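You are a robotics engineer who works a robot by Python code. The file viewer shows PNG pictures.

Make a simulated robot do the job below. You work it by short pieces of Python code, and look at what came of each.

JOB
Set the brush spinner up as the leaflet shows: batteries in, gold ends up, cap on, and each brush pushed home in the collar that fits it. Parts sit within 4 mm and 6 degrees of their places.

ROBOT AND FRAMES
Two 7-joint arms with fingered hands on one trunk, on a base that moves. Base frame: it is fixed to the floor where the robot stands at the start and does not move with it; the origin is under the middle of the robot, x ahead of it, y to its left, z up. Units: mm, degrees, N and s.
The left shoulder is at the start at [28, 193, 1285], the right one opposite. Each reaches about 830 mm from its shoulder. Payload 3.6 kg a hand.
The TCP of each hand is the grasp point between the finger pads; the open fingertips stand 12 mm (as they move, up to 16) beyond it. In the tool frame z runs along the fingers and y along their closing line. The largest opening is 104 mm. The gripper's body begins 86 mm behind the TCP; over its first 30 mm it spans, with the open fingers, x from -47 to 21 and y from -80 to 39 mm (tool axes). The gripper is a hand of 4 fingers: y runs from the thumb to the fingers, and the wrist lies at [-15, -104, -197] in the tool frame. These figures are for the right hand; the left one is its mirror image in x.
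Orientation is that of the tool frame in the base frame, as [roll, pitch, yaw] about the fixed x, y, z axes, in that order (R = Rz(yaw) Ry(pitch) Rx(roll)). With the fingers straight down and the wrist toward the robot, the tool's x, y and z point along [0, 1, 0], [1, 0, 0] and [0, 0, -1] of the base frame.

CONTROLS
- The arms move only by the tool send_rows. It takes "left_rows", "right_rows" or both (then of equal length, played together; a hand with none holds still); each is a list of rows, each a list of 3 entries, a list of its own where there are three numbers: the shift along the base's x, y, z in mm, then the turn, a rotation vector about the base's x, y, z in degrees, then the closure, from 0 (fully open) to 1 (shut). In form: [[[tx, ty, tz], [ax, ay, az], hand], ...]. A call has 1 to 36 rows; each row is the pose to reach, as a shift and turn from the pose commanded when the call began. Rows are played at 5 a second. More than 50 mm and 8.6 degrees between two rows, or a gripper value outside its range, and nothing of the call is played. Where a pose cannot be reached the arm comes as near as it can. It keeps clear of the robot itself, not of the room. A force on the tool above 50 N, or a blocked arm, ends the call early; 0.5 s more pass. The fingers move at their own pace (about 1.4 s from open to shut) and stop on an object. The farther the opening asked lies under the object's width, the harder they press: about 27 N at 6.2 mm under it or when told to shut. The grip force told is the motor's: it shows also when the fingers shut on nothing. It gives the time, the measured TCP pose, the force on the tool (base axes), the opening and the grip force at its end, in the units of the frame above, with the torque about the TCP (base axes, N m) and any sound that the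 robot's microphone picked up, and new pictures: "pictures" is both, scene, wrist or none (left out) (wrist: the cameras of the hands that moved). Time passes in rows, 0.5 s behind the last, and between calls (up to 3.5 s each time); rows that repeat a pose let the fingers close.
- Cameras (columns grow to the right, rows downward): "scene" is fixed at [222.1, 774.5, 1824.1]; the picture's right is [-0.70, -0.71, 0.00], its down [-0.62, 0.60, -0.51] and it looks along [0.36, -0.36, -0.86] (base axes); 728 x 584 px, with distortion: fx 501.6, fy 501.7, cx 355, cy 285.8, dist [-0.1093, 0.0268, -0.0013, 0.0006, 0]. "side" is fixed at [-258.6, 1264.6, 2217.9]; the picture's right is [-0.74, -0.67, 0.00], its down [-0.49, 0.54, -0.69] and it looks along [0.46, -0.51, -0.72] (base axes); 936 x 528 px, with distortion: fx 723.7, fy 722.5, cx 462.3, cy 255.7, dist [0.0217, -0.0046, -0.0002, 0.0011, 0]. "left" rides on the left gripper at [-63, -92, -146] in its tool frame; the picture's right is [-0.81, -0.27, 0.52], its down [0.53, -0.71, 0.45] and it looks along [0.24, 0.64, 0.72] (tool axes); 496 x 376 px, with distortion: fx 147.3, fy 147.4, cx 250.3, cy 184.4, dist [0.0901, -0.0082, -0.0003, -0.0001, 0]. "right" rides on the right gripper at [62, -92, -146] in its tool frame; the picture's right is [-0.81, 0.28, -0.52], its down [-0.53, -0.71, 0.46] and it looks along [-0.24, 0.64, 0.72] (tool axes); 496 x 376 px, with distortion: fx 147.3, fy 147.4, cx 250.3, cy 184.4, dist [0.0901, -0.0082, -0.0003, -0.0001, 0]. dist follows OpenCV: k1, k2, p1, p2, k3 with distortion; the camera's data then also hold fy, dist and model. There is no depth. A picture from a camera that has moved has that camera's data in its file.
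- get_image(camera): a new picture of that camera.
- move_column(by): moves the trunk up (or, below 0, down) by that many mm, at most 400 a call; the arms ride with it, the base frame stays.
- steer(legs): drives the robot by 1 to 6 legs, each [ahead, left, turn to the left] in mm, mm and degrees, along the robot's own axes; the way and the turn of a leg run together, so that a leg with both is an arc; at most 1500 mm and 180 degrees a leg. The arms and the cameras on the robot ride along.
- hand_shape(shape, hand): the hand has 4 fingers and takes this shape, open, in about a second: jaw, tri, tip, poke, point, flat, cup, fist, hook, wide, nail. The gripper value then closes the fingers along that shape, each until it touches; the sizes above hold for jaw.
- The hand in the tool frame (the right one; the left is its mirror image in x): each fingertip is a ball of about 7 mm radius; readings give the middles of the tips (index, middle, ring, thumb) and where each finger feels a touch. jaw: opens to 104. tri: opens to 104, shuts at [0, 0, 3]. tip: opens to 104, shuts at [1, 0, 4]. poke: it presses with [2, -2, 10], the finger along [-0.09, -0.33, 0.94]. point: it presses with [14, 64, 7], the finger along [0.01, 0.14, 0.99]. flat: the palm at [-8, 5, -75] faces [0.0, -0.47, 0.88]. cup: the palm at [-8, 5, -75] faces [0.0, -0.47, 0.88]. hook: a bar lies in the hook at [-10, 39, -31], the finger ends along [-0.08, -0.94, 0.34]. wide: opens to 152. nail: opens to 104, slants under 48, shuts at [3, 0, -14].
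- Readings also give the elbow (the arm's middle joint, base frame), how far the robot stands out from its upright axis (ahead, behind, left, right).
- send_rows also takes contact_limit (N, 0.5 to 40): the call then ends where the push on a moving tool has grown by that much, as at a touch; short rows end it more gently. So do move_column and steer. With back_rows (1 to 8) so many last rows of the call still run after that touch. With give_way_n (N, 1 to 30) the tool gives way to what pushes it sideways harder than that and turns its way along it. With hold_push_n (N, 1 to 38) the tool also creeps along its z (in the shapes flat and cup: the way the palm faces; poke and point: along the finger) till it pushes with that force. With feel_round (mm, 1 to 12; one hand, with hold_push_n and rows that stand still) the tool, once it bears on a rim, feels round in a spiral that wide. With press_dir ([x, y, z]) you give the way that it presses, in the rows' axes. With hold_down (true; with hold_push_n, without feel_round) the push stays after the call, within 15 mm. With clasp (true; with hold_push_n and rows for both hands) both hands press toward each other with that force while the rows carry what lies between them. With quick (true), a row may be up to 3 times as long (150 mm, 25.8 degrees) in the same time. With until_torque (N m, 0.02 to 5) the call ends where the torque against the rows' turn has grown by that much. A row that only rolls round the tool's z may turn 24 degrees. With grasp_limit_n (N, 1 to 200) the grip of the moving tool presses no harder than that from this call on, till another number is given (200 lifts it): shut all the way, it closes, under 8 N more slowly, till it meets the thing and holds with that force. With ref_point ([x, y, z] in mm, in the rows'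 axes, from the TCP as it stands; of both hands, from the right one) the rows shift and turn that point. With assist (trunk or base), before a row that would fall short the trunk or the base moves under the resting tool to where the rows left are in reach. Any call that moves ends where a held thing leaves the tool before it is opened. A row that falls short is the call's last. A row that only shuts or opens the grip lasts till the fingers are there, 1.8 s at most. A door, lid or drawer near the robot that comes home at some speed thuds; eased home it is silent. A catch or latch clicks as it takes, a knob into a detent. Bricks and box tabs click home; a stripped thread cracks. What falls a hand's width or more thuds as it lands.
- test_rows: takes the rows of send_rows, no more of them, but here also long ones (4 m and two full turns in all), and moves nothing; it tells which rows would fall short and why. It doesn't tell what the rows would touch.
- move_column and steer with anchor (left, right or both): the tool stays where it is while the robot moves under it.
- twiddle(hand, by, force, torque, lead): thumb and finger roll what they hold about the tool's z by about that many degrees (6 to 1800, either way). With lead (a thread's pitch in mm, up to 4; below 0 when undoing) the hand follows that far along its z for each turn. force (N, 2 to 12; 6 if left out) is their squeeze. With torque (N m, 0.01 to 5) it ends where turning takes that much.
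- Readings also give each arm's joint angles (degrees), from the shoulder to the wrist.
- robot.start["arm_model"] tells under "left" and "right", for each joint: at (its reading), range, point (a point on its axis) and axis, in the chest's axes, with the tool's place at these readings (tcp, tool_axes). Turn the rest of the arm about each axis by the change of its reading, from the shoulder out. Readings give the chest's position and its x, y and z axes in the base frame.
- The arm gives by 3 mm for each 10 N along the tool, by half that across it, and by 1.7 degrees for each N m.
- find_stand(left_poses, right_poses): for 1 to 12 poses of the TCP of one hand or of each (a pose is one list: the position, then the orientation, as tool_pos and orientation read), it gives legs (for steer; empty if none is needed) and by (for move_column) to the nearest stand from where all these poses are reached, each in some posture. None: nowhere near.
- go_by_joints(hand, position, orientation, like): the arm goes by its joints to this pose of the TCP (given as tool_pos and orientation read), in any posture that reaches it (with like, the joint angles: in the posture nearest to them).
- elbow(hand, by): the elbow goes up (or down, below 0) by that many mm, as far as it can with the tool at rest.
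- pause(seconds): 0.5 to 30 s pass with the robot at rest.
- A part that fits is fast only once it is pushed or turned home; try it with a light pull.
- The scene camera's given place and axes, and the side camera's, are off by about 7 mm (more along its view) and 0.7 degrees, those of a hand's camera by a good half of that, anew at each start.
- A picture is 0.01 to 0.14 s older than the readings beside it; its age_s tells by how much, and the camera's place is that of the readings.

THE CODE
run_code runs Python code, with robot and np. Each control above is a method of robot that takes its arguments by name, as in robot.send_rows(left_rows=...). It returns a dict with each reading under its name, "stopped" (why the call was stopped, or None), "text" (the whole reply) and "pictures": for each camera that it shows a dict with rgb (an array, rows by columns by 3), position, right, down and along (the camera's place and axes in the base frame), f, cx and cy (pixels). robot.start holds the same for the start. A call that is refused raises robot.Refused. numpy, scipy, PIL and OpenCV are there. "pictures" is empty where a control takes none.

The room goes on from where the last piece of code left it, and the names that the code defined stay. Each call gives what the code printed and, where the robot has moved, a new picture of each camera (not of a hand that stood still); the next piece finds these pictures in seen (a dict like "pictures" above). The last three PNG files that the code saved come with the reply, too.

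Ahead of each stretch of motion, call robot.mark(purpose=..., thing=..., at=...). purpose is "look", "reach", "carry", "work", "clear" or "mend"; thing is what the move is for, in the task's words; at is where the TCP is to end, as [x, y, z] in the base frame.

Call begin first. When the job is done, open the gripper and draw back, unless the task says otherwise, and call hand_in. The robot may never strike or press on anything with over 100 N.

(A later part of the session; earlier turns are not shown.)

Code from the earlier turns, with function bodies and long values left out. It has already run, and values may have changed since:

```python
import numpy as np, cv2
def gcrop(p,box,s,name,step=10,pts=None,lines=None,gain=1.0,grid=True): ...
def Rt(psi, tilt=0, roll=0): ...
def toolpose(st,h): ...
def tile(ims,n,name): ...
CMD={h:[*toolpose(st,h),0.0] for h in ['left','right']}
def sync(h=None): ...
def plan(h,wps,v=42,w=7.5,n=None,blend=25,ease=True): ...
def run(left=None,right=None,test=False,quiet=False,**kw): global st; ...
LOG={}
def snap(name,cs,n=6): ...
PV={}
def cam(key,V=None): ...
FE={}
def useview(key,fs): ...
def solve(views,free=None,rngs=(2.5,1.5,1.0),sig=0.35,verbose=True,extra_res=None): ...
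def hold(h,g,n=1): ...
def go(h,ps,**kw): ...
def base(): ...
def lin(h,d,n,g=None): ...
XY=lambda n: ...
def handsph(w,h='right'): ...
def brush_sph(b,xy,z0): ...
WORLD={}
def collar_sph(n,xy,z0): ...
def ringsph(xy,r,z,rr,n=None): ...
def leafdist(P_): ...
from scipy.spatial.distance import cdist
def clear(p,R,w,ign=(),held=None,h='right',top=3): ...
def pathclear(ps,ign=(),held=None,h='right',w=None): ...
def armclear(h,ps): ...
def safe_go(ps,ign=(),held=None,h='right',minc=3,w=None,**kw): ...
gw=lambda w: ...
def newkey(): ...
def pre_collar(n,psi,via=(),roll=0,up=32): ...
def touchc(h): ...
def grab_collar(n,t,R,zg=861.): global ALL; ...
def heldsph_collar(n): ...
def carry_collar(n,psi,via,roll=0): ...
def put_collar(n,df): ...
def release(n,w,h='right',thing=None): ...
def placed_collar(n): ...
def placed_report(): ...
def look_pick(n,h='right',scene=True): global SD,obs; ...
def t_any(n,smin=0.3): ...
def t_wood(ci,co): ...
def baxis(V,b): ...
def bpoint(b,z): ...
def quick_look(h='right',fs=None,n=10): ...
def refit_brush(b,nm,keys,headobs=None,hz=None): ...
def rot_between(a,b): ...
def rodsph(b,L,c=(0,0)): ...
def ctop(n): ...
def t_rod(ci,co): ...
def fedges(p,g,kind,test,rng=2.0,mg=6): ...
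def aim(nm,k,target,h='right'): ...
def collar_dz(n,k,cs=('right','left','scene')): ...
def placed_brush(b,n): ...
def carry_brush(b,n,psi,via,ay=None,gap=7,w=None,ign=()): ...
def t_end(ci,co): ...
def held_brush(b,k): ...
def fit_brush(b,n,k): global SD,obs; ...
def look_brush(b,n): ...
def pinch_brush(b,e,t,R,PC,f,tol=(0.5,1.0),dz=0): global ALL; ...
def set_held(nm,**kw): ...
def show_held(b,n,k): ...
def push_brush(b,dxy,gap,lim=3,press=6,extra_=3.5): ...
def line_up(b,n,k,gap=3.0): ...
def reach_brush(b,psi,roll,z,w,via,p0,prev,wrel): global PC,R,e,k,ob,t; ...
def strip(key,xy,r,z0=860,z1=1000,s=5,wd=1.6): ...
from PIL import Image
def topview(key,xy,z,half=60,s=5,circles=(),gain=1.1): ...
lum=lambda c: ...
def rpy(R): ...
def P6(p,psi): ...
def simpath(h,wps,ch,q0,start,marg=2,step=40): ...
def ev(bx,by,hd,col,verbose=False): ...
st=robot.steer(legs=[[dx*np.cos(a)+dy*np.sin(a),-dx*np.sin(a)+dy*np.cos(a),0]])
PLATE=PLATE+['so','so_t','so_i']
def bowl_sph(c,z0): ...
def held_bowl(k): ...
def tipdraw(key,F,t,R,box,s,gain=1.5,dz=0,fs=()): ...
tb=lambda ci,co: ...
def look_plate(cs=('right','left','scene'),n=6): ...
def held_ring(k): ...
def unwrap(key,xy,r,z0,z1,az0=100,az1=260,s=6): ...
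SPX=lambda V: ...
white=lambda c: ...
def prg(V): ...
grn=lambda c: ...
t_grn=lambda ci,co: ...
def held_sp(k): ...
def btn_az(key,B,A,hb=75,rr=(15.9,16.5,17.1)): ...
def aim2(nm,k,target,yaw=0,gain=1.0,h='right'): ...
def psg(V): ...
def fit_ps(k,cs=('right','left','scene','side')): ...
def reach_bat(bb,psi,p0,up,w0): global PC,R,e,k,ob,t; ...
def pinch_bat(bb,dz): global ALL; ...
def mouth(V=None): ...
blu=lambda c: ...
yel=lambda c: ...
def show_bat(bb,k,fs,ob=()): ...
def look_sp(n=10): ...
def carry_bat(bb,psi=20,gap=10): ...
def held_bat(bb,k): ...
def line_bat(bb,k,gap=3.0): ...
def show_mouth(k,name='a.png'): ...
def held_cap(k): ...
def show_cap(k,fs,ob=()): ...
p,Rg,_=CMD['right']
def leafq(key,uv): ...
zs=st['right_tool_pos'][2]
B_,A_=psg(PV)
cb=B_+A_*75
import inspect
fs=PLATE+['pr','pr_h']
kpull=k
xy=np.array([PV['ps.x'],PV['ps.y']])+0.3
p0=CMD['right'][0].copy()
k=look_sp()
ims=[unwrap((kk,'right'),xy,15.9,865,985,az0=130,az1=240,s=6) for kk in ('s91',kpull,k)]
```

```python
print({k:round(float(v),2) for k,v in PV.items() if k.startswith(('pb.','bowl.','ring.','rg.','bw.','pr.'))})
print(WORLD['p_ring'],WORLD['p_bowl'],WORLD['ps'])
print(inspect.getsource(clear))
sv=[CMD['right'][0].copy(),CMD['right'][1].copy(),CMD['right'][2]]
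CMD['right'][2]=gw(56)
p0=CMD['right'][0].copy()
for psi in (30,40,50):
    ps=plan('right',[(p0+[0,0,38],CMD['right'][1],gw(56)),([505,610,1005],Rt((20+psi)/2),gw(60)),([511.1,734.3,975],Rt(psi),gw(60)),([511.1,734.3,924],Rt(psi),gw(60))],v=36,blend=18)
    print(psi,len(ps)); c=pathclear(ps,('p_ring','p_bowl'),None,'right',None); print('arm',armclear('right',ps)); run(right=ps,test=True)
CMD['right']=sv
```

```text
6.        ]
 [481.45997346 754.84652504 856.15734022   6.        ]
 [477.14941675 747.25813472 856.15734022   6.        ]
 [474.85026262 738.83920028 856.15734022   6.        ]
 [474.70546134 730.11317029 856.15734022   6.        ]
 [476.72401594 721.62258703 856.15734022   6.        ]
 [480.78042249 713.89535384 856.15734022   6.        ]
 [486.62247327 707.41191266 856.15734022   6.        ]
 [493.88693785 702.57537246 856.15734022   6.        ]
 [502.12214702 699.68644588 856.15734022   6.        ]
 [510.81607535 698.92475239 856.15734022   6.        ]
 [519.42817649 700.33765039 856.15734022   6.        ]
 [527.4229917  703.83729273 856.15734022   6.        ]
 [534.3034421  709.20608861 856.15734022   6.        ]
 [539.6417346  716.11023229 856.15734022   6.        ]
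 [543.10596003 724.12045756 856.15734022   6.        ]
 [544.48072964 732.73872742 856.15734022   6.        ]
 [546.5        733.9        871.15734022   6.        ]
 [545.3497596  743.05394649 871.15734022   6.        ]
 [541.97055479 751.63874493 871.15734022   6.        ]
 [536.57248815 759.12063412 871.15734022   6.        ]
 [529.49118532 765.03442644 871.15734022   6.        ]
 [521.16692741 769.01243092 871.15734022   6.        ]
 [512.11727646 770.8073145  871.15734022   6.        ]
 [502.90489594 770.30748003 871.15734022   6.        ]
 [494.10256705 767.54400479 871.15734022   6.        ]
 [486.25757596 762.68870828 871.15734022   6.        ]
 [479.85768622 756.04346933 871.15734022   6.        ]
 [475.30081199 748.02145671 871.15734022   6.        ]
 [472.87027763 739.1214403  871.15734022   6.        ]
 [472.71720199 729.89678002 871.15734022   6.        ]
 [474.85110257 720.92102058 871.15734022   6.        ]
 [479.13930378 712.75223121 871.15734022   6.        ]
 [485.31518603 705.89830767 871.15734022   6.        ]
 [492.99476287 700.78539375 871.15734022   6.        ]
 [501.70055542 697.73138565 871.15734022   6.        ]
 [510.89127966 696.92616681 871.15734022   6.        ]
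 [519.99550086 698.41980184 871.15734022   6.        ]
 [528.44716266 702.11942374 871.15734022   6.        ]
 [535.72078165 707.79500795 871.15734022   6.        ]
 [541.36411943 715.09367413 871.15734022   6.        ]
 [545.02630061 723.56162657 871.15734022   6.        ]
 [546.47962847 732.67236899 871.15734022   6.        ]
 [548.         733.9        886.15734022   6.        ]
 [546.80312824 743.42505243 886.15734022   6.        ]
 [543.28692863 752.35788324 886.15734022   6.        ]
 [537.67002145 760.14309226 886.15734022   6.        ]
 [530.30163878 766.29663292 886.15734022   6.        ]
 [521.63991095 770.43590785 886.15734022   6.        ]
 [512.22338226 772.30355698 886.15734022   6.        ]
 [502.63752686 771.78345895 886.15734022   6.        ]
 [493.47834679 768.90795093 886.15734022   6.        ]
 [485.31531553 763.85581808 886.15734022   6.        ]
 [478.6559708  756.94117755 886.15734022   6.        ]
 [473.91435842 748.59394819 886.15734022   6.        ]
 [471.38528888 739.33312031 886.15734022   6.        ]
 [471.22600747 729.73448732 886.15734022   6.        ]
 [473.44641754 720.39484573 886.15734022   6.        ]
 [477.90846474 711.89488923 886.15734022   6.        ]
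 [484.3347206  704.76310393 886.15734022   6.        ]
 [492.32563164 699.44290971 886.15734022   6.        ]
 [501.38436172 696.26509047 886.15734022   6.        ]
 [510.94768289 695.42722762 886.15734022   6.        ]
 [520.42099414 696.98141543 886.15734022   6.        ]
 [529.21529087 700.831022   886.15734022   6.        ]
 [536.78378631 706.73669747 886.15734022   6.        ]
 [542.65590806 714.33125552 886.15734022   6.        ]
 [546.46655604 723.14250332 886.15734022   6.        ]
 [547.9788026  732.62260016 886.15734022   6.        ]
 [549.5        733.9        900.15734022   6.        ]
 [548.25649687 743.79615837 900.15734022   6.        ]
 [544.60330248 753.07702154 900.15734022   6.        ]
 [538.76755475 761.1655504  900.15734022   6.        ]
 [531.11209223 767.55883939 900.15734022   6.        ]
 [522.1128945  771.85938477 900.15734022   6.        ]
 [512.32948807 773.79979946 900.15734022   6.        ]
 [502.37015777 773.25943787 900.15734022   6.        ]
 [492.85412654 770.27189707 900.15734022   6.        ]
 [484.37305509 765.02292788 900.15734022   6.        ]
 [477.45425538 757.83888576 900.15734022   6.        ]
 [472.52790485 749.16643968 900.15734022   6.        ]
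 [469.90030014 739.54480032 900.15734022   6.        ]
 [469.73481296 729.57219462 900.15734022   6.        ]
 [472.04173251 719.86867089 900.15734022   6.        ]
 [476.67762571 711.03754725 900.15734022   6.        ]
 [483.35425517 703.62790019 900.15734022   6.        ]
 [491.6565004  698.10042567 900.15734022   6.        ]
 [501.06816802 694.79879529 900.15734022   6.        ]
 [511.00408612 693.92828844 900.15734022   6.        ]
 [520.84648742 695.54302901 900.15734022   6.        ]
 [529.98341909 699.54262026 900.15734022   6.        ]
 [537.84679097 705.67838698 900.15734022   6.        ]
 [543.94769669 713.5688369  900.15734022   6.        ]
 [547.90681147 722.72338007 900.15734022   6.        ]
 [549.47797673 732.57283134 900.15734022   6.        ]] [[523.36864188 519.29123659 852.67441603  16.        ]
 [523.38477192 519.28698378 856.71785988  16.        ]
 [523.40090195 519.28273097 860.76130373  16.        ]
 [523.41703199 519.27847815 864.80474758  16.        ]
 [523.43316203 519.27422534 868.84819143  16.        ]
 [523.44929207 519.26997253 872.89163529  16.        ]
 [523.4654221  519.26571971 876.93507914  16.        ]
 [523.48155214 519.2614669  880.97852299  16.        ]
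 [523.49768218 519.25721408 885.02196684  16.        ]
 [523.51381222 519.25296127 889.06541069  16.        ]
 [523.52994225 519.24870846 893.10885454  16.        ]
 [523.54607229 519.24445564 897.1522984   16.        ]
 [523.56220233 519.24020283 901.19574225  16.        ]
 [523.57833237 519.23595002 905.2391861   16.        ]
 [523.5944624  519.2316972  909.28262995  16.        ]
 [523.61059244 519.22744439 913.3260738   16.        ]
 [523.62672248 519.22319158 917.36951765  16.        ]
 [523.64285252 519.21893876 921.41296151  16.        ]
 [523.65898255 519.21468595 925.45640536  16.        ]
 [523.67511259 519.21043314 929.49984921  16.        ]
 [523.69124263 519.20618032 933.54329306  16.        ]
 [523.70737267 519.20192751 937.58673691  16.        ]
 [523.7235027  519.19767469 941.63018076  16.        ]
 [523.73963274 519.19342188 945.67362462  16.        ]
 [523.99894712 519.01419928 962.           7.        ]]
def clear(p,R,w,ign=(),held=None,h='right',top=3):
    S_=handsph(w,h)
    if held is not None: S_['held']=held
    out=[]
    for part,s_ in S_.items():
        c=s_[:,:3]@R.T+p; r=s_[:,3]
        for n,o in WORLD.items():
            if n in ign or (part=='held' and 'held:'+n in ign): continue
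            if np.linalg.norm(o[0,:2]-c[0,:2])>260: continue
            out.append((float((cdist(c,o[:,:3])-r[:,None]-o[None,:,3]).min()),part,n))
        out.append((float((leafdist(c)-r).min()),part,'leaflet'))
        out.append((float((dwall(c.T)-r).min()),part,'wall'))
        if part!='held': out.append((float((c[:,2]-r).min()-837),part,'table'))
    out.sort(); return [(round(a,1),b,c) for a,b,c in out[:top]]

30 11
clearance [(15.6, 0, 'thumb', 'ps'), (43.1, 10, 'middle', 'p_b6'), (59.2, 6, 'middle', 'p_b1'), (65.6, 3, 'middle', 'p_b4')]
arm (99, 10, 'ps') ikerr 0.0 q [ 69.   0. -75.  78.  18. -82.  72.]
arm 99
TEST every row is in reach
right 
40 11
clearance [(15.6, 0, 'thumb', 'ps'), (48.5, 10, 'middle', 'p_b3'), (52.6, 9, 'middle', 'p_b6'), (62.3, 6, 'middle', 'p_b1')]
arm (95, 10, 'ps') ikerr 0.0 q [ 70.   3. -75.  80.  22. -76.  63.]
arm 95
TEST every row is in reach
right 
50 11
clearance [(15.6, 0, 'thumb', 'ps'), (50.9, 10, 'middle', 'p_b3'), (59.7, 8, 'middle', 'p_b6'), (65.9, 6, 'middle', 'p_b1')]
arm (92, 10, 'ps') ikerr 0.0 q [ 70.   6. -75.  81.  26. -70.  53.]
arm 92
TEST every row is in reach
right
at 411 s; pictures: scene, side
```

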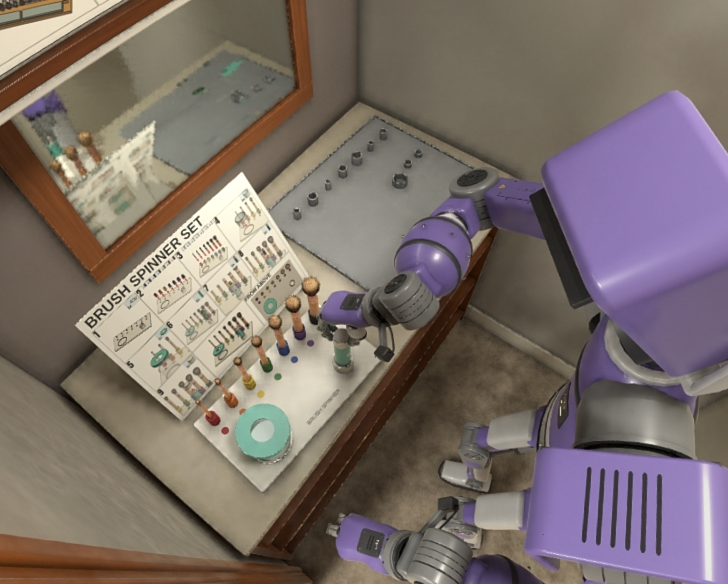

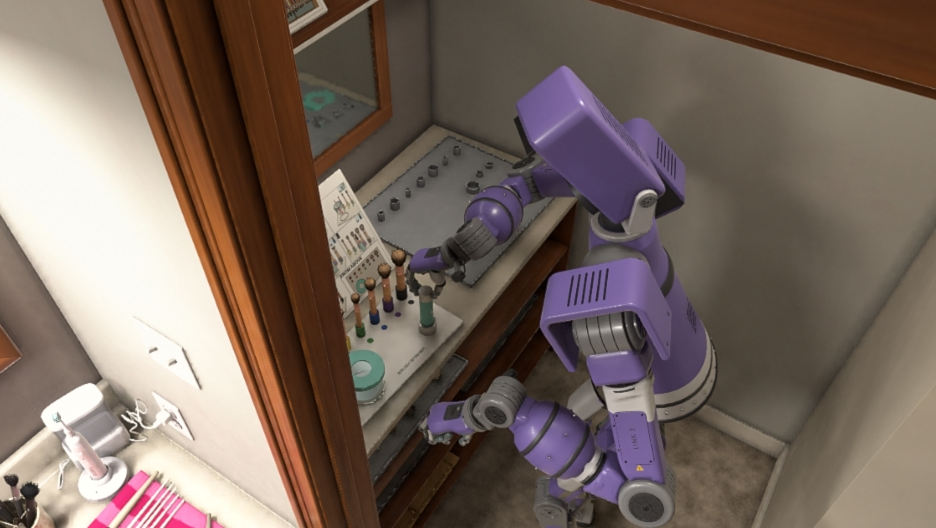

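```python
print(sorted({k.split('.')[0] for k in PV if not k.startswith('s') or not k[1].isdigit()}))
for pre in ('pb','bowl','ring','rg','bw','pr','bo','ri','pw'):
    d={k:round(float(v),2) for k,v in PV.items() if k.startswith(pre+'.')}
    if d: print(d)
WORLD['ps']=np.vstack([WORLD['ps'],[[523.9,519.1,z,16] for z in (950,954,959)],[[523.9+10*np.cos(a),519.1+10*np.sin(a),969,6] for a in np.arange(0,6.28,0.6)]])
print([k for k in FE if k.startswith(('pr','pb','pw'))])
for f in ['pr','pr_h']: print(f,FE[f]['fn'](PV))
```

```text
['Hb1', 'Hb2', 'Hb3', 'Hb4', 'Hb5', 'Hb6', 'Hb7', 'Hbat1', 'Hbat2', 'Hblack', 'Hblue', 'Hbt', 'Hbw', 'Hcp', 'Hgreen', 'Horange', 'Hpurple', 'Hred', 'Hrg', 'Hsp', 'Hyellow', 'Pblack', 'Pblue', 'Pgreen', 'Porange', 'Ppurple', 'Pred', 'Pyellow', 'Qreds34', 'Qreds35', 'b1', 'b1b', 'b2', 'b3', 'b3n', 'b4', 'b5', 'b6', 'b7', 'bat', 'bat1', 'bat2', 'black', 'blue', 'bowl', 'bowl2', 'bw', 'cap', 'dot', 'green', 'hc', 'left', 'orange', 'pb', 'peg', 'pl', 'pr', 'ps', 'purple', 'red', 'right', 'ring', 'ring2', 'scene', 'side', 'so', 'sp', 'yellow', 'zp', 'zt']
{'pb.x': 511.13, 'pb.y': 733.51}
{'bowl.x': 670.76, 'bowl.y': 281.77, 'bowl.r': 45.87, 'bowl.r0': 34.07, 'bowl.h': 69.46}
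{'ring.x': 709.08, 'ring.y': -40.44, 'ring.r': 50.13, 'ring.h': 13.24, 'ring.ri': 21.47}
{'bw.rb': 38.37, 'bw.hb': 1.75}
{'pr.x': 511.06, 'pr.y': 734.33, 'pr.z': 897.0, 'pr.tx': -0.01, 'pr.ty': -0.41}
['pring', 'pb', 'pb_r', 'pr', 'pr_h']
pr ((np.float64(511.0629351687459), np.float64(734.3253328976737), np.float64(896.9977199112348)), array([-0.00009206, -0.00707916,  0.99997494]), np.float64(50.13107620883678), 0, np.float64(50.13107620883678), np.float64(13.237981870534643))
pr_h ((np.float64(511.0629351687459), np.float64(734.3253328976737), np.float64(896.9977199112348)), array([-0.00009206, -0.00707916,  0.99997494]), np.float64(21.467708246256066), 0, np.float64(21.467708246256066), np.float64(13.237981870534643))
at 411 s; pictures: none, as the robot has not moved
```

```python
release('cap',56,thing='cap')
p0=CMD['right'][0].copy(); print(p0, st['right_width'], st['right_fingertips'])
psi=36
ps=plan('right',[(p0+[0,0,42],CMD['right'][1],gw(56)),([505,610,1005],Rt((20+psi)/2),gw(60)),([511.1,734.3,972],Rt(psi),gw(62)),([511.1,734.3,924],Rt(psi),gw(62))],v=32,blend=16)
robot.mark(purpose='reach',thing='splash ring',at=[511.1,734.3,924.0])
safe_go(ps,ign=('p_ring','p_bowl'))
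print(st['right_fingertips'])
k=newkey(); snap(k,['right','scene','side'],n=8); kr0=k
```

```text
[525.6 520.1 965. ] 57.2 [[8.9, 35.6, 3.5], [-8.5, 35.7, 3.7], [-25.9, -6.5, -55.0], [0.6, -37.0, 3.9]]
clearance [(10.1, 0, 'thumb', 'ps'), (46.7, 11, 'middle', 'p_b6'), (59.9, 7, 'middle', 'p_b1'), (67.3, 5, 'middle', 'p_b7')]
arm (87, 11, 'ps') ikerr 0.0 q [ 70.   2. -75.  79.  20. -79.  67.]
right pos [510.  735.4 925.8] psi 35.9 z [ 0.005 -0.001 -1.   ] F [-0.5, 0.2, 0.0] T [-0.02, -0.03, 0.0] w 63.3 gf 0.0 | stop: None
[[8.7, 38.2, 3.7], [-9.0, 38.2, 4.1], [-25.9, -6.5, -55.0], [0.4, -39.3, 2.7]]
at 416 s; pictures: scene, right, side
```

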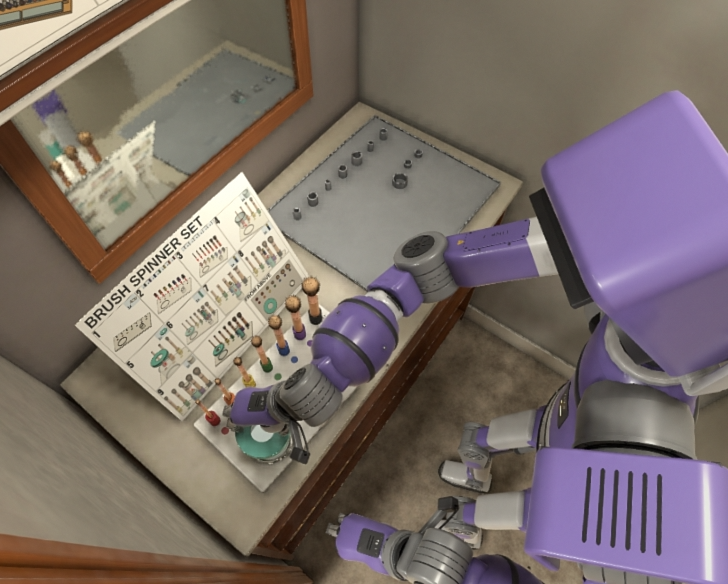

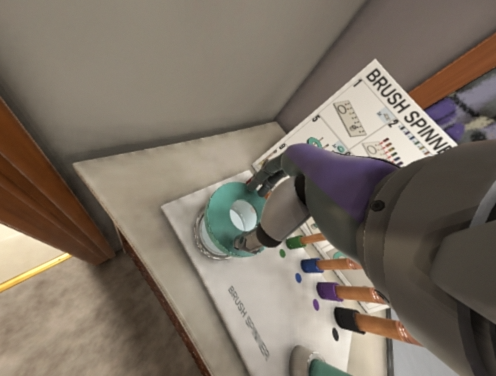

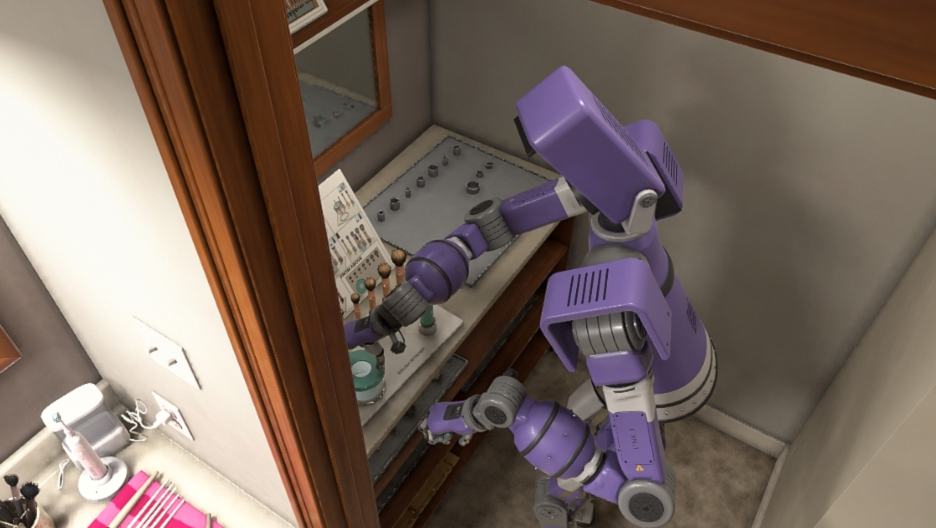

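```python
robot.mark(purpose='work',thing='splash ring (press home on the bowl)',at=[511.1,734.3,916.0])
go('right',lin('right',[0.5,-0.5,-12],4),contact_limit=3)
z1=st['right_tool_pos'][2]
if st['stopped']:
    go('right',hold('right',CMD['right'][2],8),hold_push_n=15)
    print(st['text'].split('\n')[0]); print(z1,st['right_tool_pos'],st['right_fingertips'],st.get('right_touch'),[ (a,b) for a,b in st.items() if 'sound' in a or 'heard' in a])
k=newkey(); snap(k,['right','scene','side'],n=8); kr1=k
```

```text
right pos [510.2 734.2 918.7] psi 35.9 z [ 0.004  0.001 -1.   ] F [-0.3, 0.4, 0.9] T [-0.01, 0.0, -0.01] w 64.6 gf 0.1 | stop: stopped in row 4 (right hand): the force on the tool changed by as much as was asked; the commanded pose now lies on the row's line, as far along as the tool got
   {'stopped in row 4 (right hand)': "the force on the tool changed by as much as was asked; the commanded pose now lies on the row's line, as far along as the tool got"}
right pos [510.9 735.7 918.3] psi 36.0 z [ 0.007  0.003 -1.   ] F [0.4, -1.9, 15.7] T [-0.09, 0.07, 0.08] w 63.5 gf 0.0 | stop: None
   {'left_mean force': [0.11, 0.01, -0.03]}
clock: 419.4
918.7 [510.9, 735.7, 918.3] [[8.7, 39.7, 3.8], [-8.9, 39.5, 3.8], [-25.9, -6.5, -55.0], [-0.2, -39.6, 2.7]] [[12.7, 40.4, 11.8], [-11.1, 38.5, 12.0], None, [3.3, -44.7, 11.2]] []
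at 419 s; pictures: scene, right, side
```

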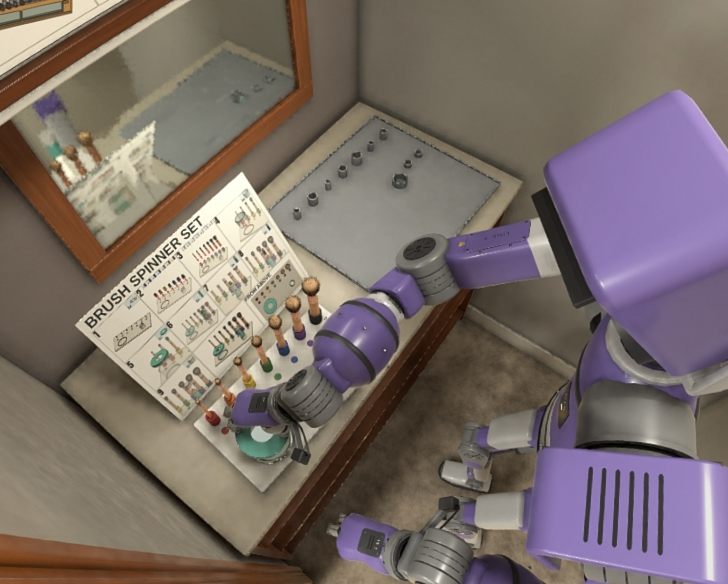

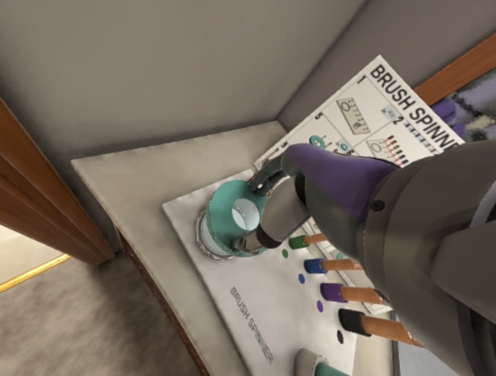

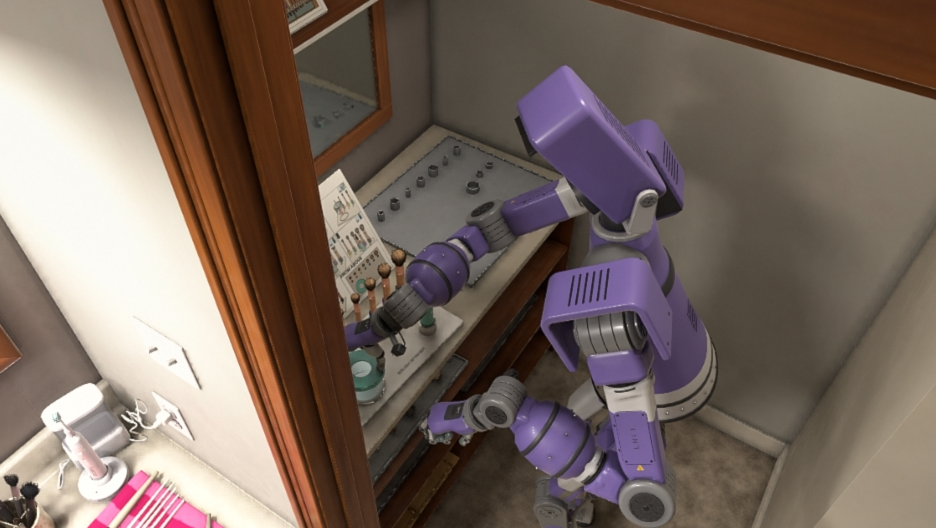

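```python
sync('right'); p0=CMD['right'][0].copy()
end=np.array([425.,450.,1040.])
ps=plan('right',[(p0+[0,0,60],Rt(36),gw(62)),([465,660,1030],Rt(33),gw(75)),(end,Rt(22),0.0)],v=38,blend=22)
robot.mark(purpose='clear',thing='splash ring',at=[float(x) for x in end])
safe_go(ps,ign=('p_ring','p_bowl'))
print(clear(CMD['right'][0],CMD['right'][1],102))
k=newkey(); snap(k,['right','left','scene','side'],n=12); kf=k
p=cam((k,'scene')); 
gcrop(p,(180,260,400,500),5,None,gain=1.0).save('a.png')
gcrop(cam((k,'right')),(60,40,320,260),5,None,gain=1.0).save('b.png')
Image.fromarray(LOG[k]['left']['rgb']).resize((1488,1128),Image.BICUBIC).save('c.png')
```

```text
clearance [(47.5, 0, 'middle', 'p_b6'), (54.8, 9, 'middle', 'ps'), (95.0, 4, 'middle', 'p_b1'), (116.1, 5, 'middle', 'p_b7')]
arm (92, 0, 'ps') ikerr 32.3 q [  87.   34.  -86.  144.   48. -115.  108.]
TEST right hand would fall short: row 10, 11, 12 (row 10: joint 4, 6 at its end (1 is at the shoulder); short by 13.0 mm and 1.0 degrees; the last pose is in reach with the trunk moved by -350.0 mm; with assist the robot looks for a place from which the rows are in reach)
right 
Traceback (most recent call last):
  File "code161", line 6, in <module>
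    safe_go(ps,ign=('p_ring','p_bowl'))
    ~~~~~~~^^^^^^^^^^^^^^^^^^^^^^^^^^^^
  File "code36", line 16, in safe_go
    if c<minc or a<25 or not ok: raise RuntimeError('not moved: check failed')
                                 ^^^^^^^^^^^^^^^^^^^^^^^^^^^^^^^^^^^^^^^^^^^^^
RuntimeError: not moved: check failed
at 419 s; pictures: scene, side
```

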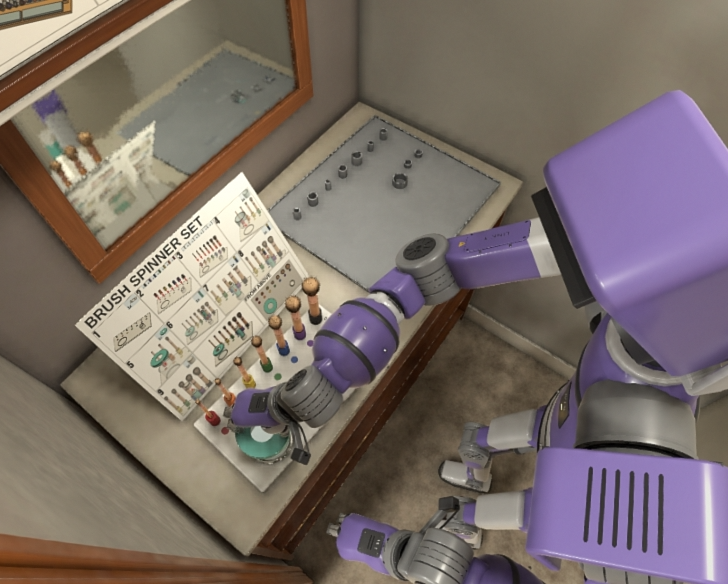

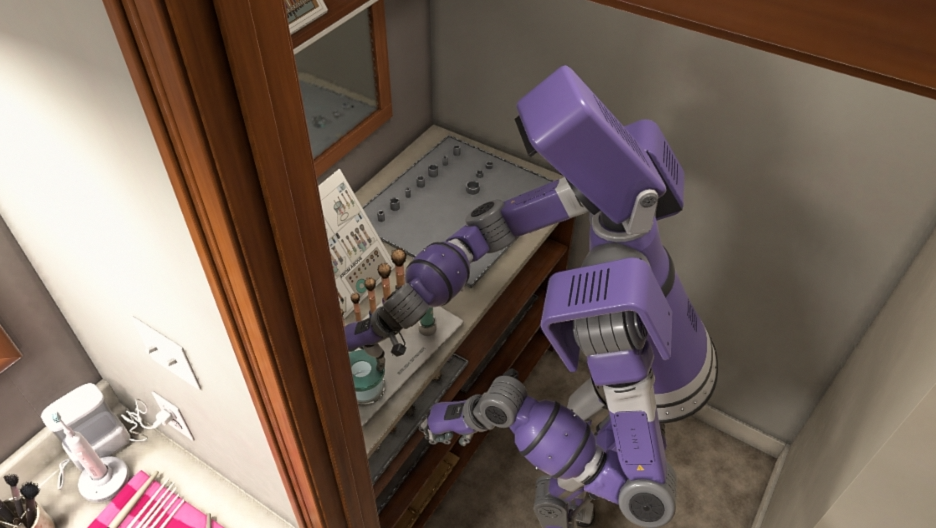

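```python
cands=[([500,380,1010],Rt(25,20)),([480,400,1020],Rt(28,25)),([520,340,1000],Rt(22,15)),([450,420,1020],Rt(30,30))]
for e,R_ in cands:
    ps=plan('right',[(p0+[0,0,60],Rt(36),gw(62)),([470,640,1035],Rt(33,6),gw(75)),([465,520,1035],Rt(30,14),gw(90)),(e,R_,0.0)],v=38,blend=22)
    print(e,len(ps)); pathclear(ps,('p_ring','p_bowl')); armclear('right',ps); run(right=ps,test=True); print(clear(np.array(e,float),R_,102))
```

```text
[500, 380, 1010] 14
clearance [(47.5, 0, 'middle', 'p_b6'), (55.5, 10, 'index', 'ps'), (85.3, 3, 'middle', 'p_b1'), (110.2, 5, 'middle', 'p_b7')]
arm (91, 0, 'ps') ikerr 59.3 q [ 11.  52. -38. 144. -16. -76.  68.]
TEST right hand would fall short: row 10, 11, 12, 13, 14 (row 10: joint 4 at its end (1 is at the shoulder); short by 32.0 mm and 2.0 degrees; the last pose is in reach with the trunk moved by -400.0 mm; with assist the robot looks for a place from which the rows are in reach)
right 
[(101.5, 'index', 'ps'), (105.3, 'index', 'p_b5'), (110.7, 'middle', 'p_b5')]
[480, 400, 1020] 14
clearance [(47.5, 0, 'middle', 'p_b6'), (60.4, 10, 'index', 'ps'), (86.1, 4, 'middle', 'p_b1'), (111.7, 6, 'middle', 'p_b7')]
arm (91, 0, 'ps') ikerr 62.8 q [ -2.  40. -39. 144. -44. -69.  65.]
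TEST right hand would fall short: row 10, 11, 12, 13, 14 (row 10: joint 4 at its end (1 is at the shoulder); short by 16.0 mm and 1.0 degrees; the last pose is in reach with the trunk moved by -400.0 mm; with assist the robot looks for a place from which the rows are in reach)
right 
[(90.9, 'index', 'ps'), (103.2, 'middle', 'ps'), (118.4, 'index', 'p_b5')]
[520, 340, 1000] 15
clearance [(47.5, 0, 'middle', 'p_b6'), (52.6, 10, 'index', 'ps'), (85.9, 3, 'middle', 'p_b1'), (99.3, 12, 'index', 'p_b5')]
arm (92, 0, 'ps') ikerr 49.5 q [ 20.  78. -40. 144.   8. -65.  83.]
TEST right hand would fall short: row 10, 11, 12, 13, 14, 15 (row 10: joint 4 at its end (1 is at the shoulder); short by 38.0 mm and 2.0 degrees; the last pose is in reach with the trunk moved by -400.0 mm; with assist the robot looks for a place from which the rows are in reach)
right 
[(117.7, 'index', 'p_b5'), (129.0, 'middle', 'p_b5'), (137.5, 'thumb', 'table')]
[450, 420, 1020] 13
clearance [(47.5, 0, 'middle', 'p_b6'), (61.5, 9, 'middle', 'ps'), (84.6, 3, 'middle', 'p_b1'), (109.7, 5, 'middle', 'p_b7')]
arm (91, 0, 'ps') ikerr 53.6 q [ -7.  34. -46. 144. -61. -66.  65.]
TEST right hand would fall short: row 10, 11, 12, 13 (row 10: joint 4 at its end (1 is at the shoulder); short by 30.0 mm and 4.0 degrees; the last pose is in reach with the trunk moved by -400.0 mm; with assist the robot looks for a place from which the rows are in reach)
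right 
[(85.7, 'index', 'ps'), (93.3, 'middle', 'ps'), (138.7, 'middle', 'p_b5')]
at 419 s; pictures: scene, side
```

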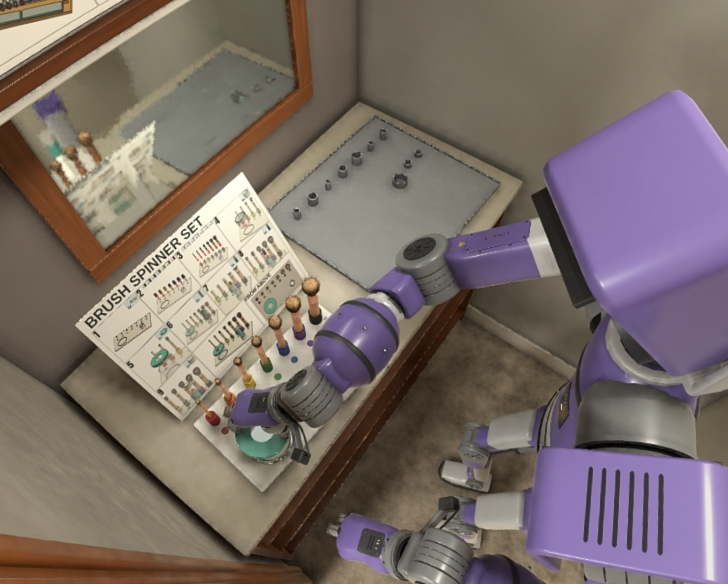

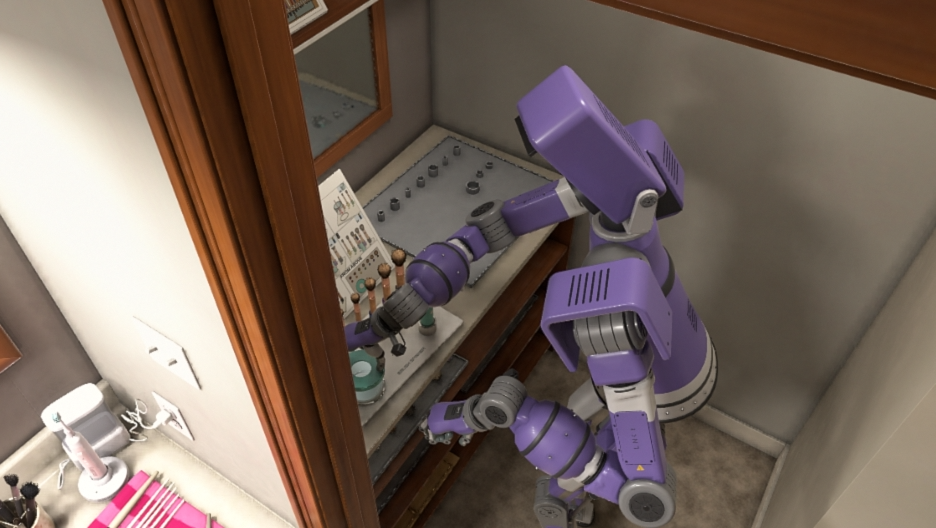

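```python
cands=[([405,640,1030],Rt(45)),([400,620,1020],Rt(45)),([390,640,1020],Rt(50)),([410,610,1030],Rt(40))]
for e,R_ in cands:
    ps=plan('right',[(p0+[0,0,50],Rt(36),gw(62)),(e,R_,0.0)],v=30,blend=20)
    print(e,len(ps)); pathclear(ps,('p_ring','p_bowl')); armclear('right',ps); run(right=ps,test=True); print(clear(np.array(e,float),R_,102))
    hs=np.vstack([s_[:,:3]@R_.T+np.array(e) for s_ in handsph(102,'right').values()]); pl_,Rl_=toolpose(st,'left'); hl=np.vstack([s_[:,:3]@Rl_.T+pl_ for s_ in handsph(40,'left').values()]); print('hand-hand',cdist(hs,hl).min().round())
```

```text
[405, 640, 1030] 9
clearance [(47.5, 0, 'middle', 'p_b6'), (125.1, 5, 'middle', 'p_b1'), (149.4, 7, 'ring', 'ps')]
arm (90, 0, 'ps') ikerr 0.0 q [  70.   11.  -72.  121.   26. -106.   70.]
TEST every row is in reach
right 
[(113.7, 'middle', 'p_ring'), (114.3, 'index', 'p_ring'), (119.1, 'middle', 'p_bowl')]
hand-hand 149.0
[400, 620, 1020] 10
clearance [(47.5, 0, 'middle', 'p_b6'), (113.2, 5, 'middle', 'p_b1'), (133.7, 7, 'ring', 'ps')]
arm (89, 0, 'ps') ikerr 0.0 q [  68.   14.  -73.  125.   25. -106.   71.]
TEST every row is in reach
right 
[(111.5, 'middle', 'p_ring'), (111.5, 'index', 'p_ring'), (117.0, 'index', 'p_bowl')]
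hand-hand 141.0
[390, 640, 1020] 10
clearance [(47.4, 0, 'middle', 'p_b6'), (139.8, 6, 'middle', 'p_b1'), (149.0, 7, 'ring', 'ps')]
arm (89, 0, 'ps') ikerr 0.0 q [  69.   12.  -74.  122.   26. -103.   68.]
TEST every row is in reach
right 
[(108.4, 'middle', 'p_ring'), (111.2, 'index', 'p_ring'), (113.9, 'middle', 'p_bowl')]
hand-hand 134.0
[410, 610, 1030] 10
clearance [(47.5, 0, 'middle', 'p_b6'), (97.7, 5, 'middle', 'p_b1'), (126.1, 9, 'middle', 'ps')]
arm (89, 0, 'ps') ikerr 0.0 q [  68.   14.  -71.  126.   25. -110.   74.]
TEST every row is in reach
right 
[(120.3, 'index', 'p_ring'), (122.6, 'middle', 'p_ring'), (125.9, 'index', 'p_bowl')]
hand-hand 154.0
at 419 s; pictures: scene, side
```

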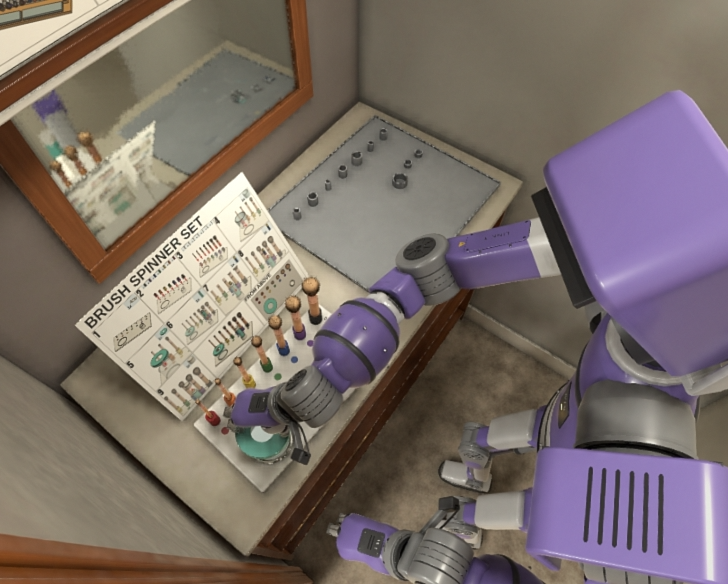

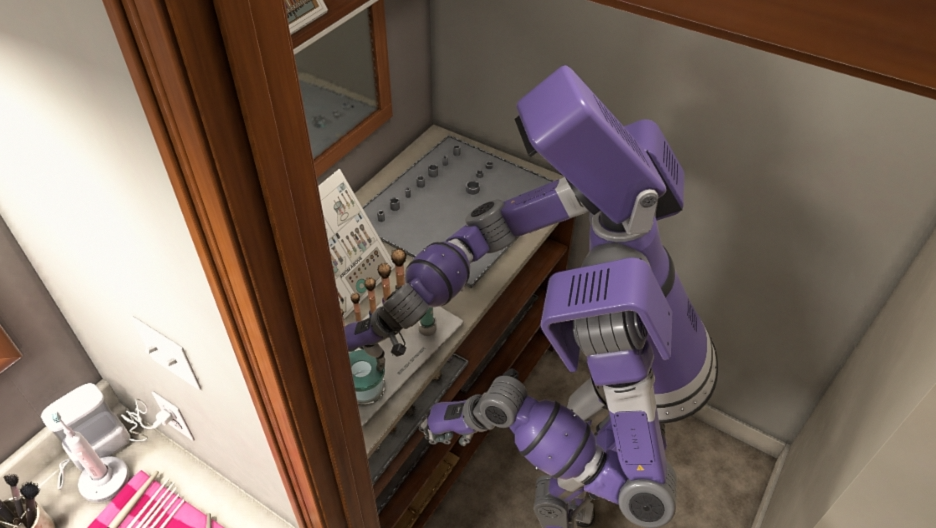

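```python
e=np.array([400.,620.,1030.]); R_=Rt(42)
ps=plan('right',[(p0+[0,0,50],Rt(36),gw(62)),(e,R_,0.0)],v=30,blend=20)
robot.mark(purpose='clear',thing='splash ring',at=[float(x) for x in e])
safe_go(ps,ign=('p_ring','p_bowl'))
print(clear(CMD['right'][0],CMD['right'][1],102))
k=newkey(); snap(k,['right','left','scene','side'],n=12); kf=k
gcrop(cam((k,'scene')),(180,260,400,500),5,None,gain=1.0).save('a.png')
Image.fromarray(LOG[k]['right']['rgb'].astype(np.uint8)).resize((1488,1128),Image.BICUBIC).save('b.png')
Image.fromarray(LOG[k]['left']['rgb'].astype(np.uint8)).resize((1488,1128),Image.BICUBIC).save('c.png')
```

```text
clearance [(47.5, 0, 'middle', 'p_b6'), (108.3, 5, 'middle', 'p_b1'), (138.0, 7, 'ring', 'ps')]
arm (89, 0, 'ps') ikerr 0.0 q [  68.   12.  -72.  125.   25. -110.   73.]
right pos [ 401.5  620.3 1022.5] psi 41.8 z [-0.009 -0.003 -1.   ] F [0.5, 0.4, 1.1] T [0.03, -0.01, -0.02] w 102.2 gf 0.0 | stop: None
[(120.2, 'index', 'p_ring'), (120.9, 'middle', 'p_ring'), (125.7, 'index', 'p_bowl')]
at 422 s; pictures: scene, right, side, a.png, b.png, c.png
```

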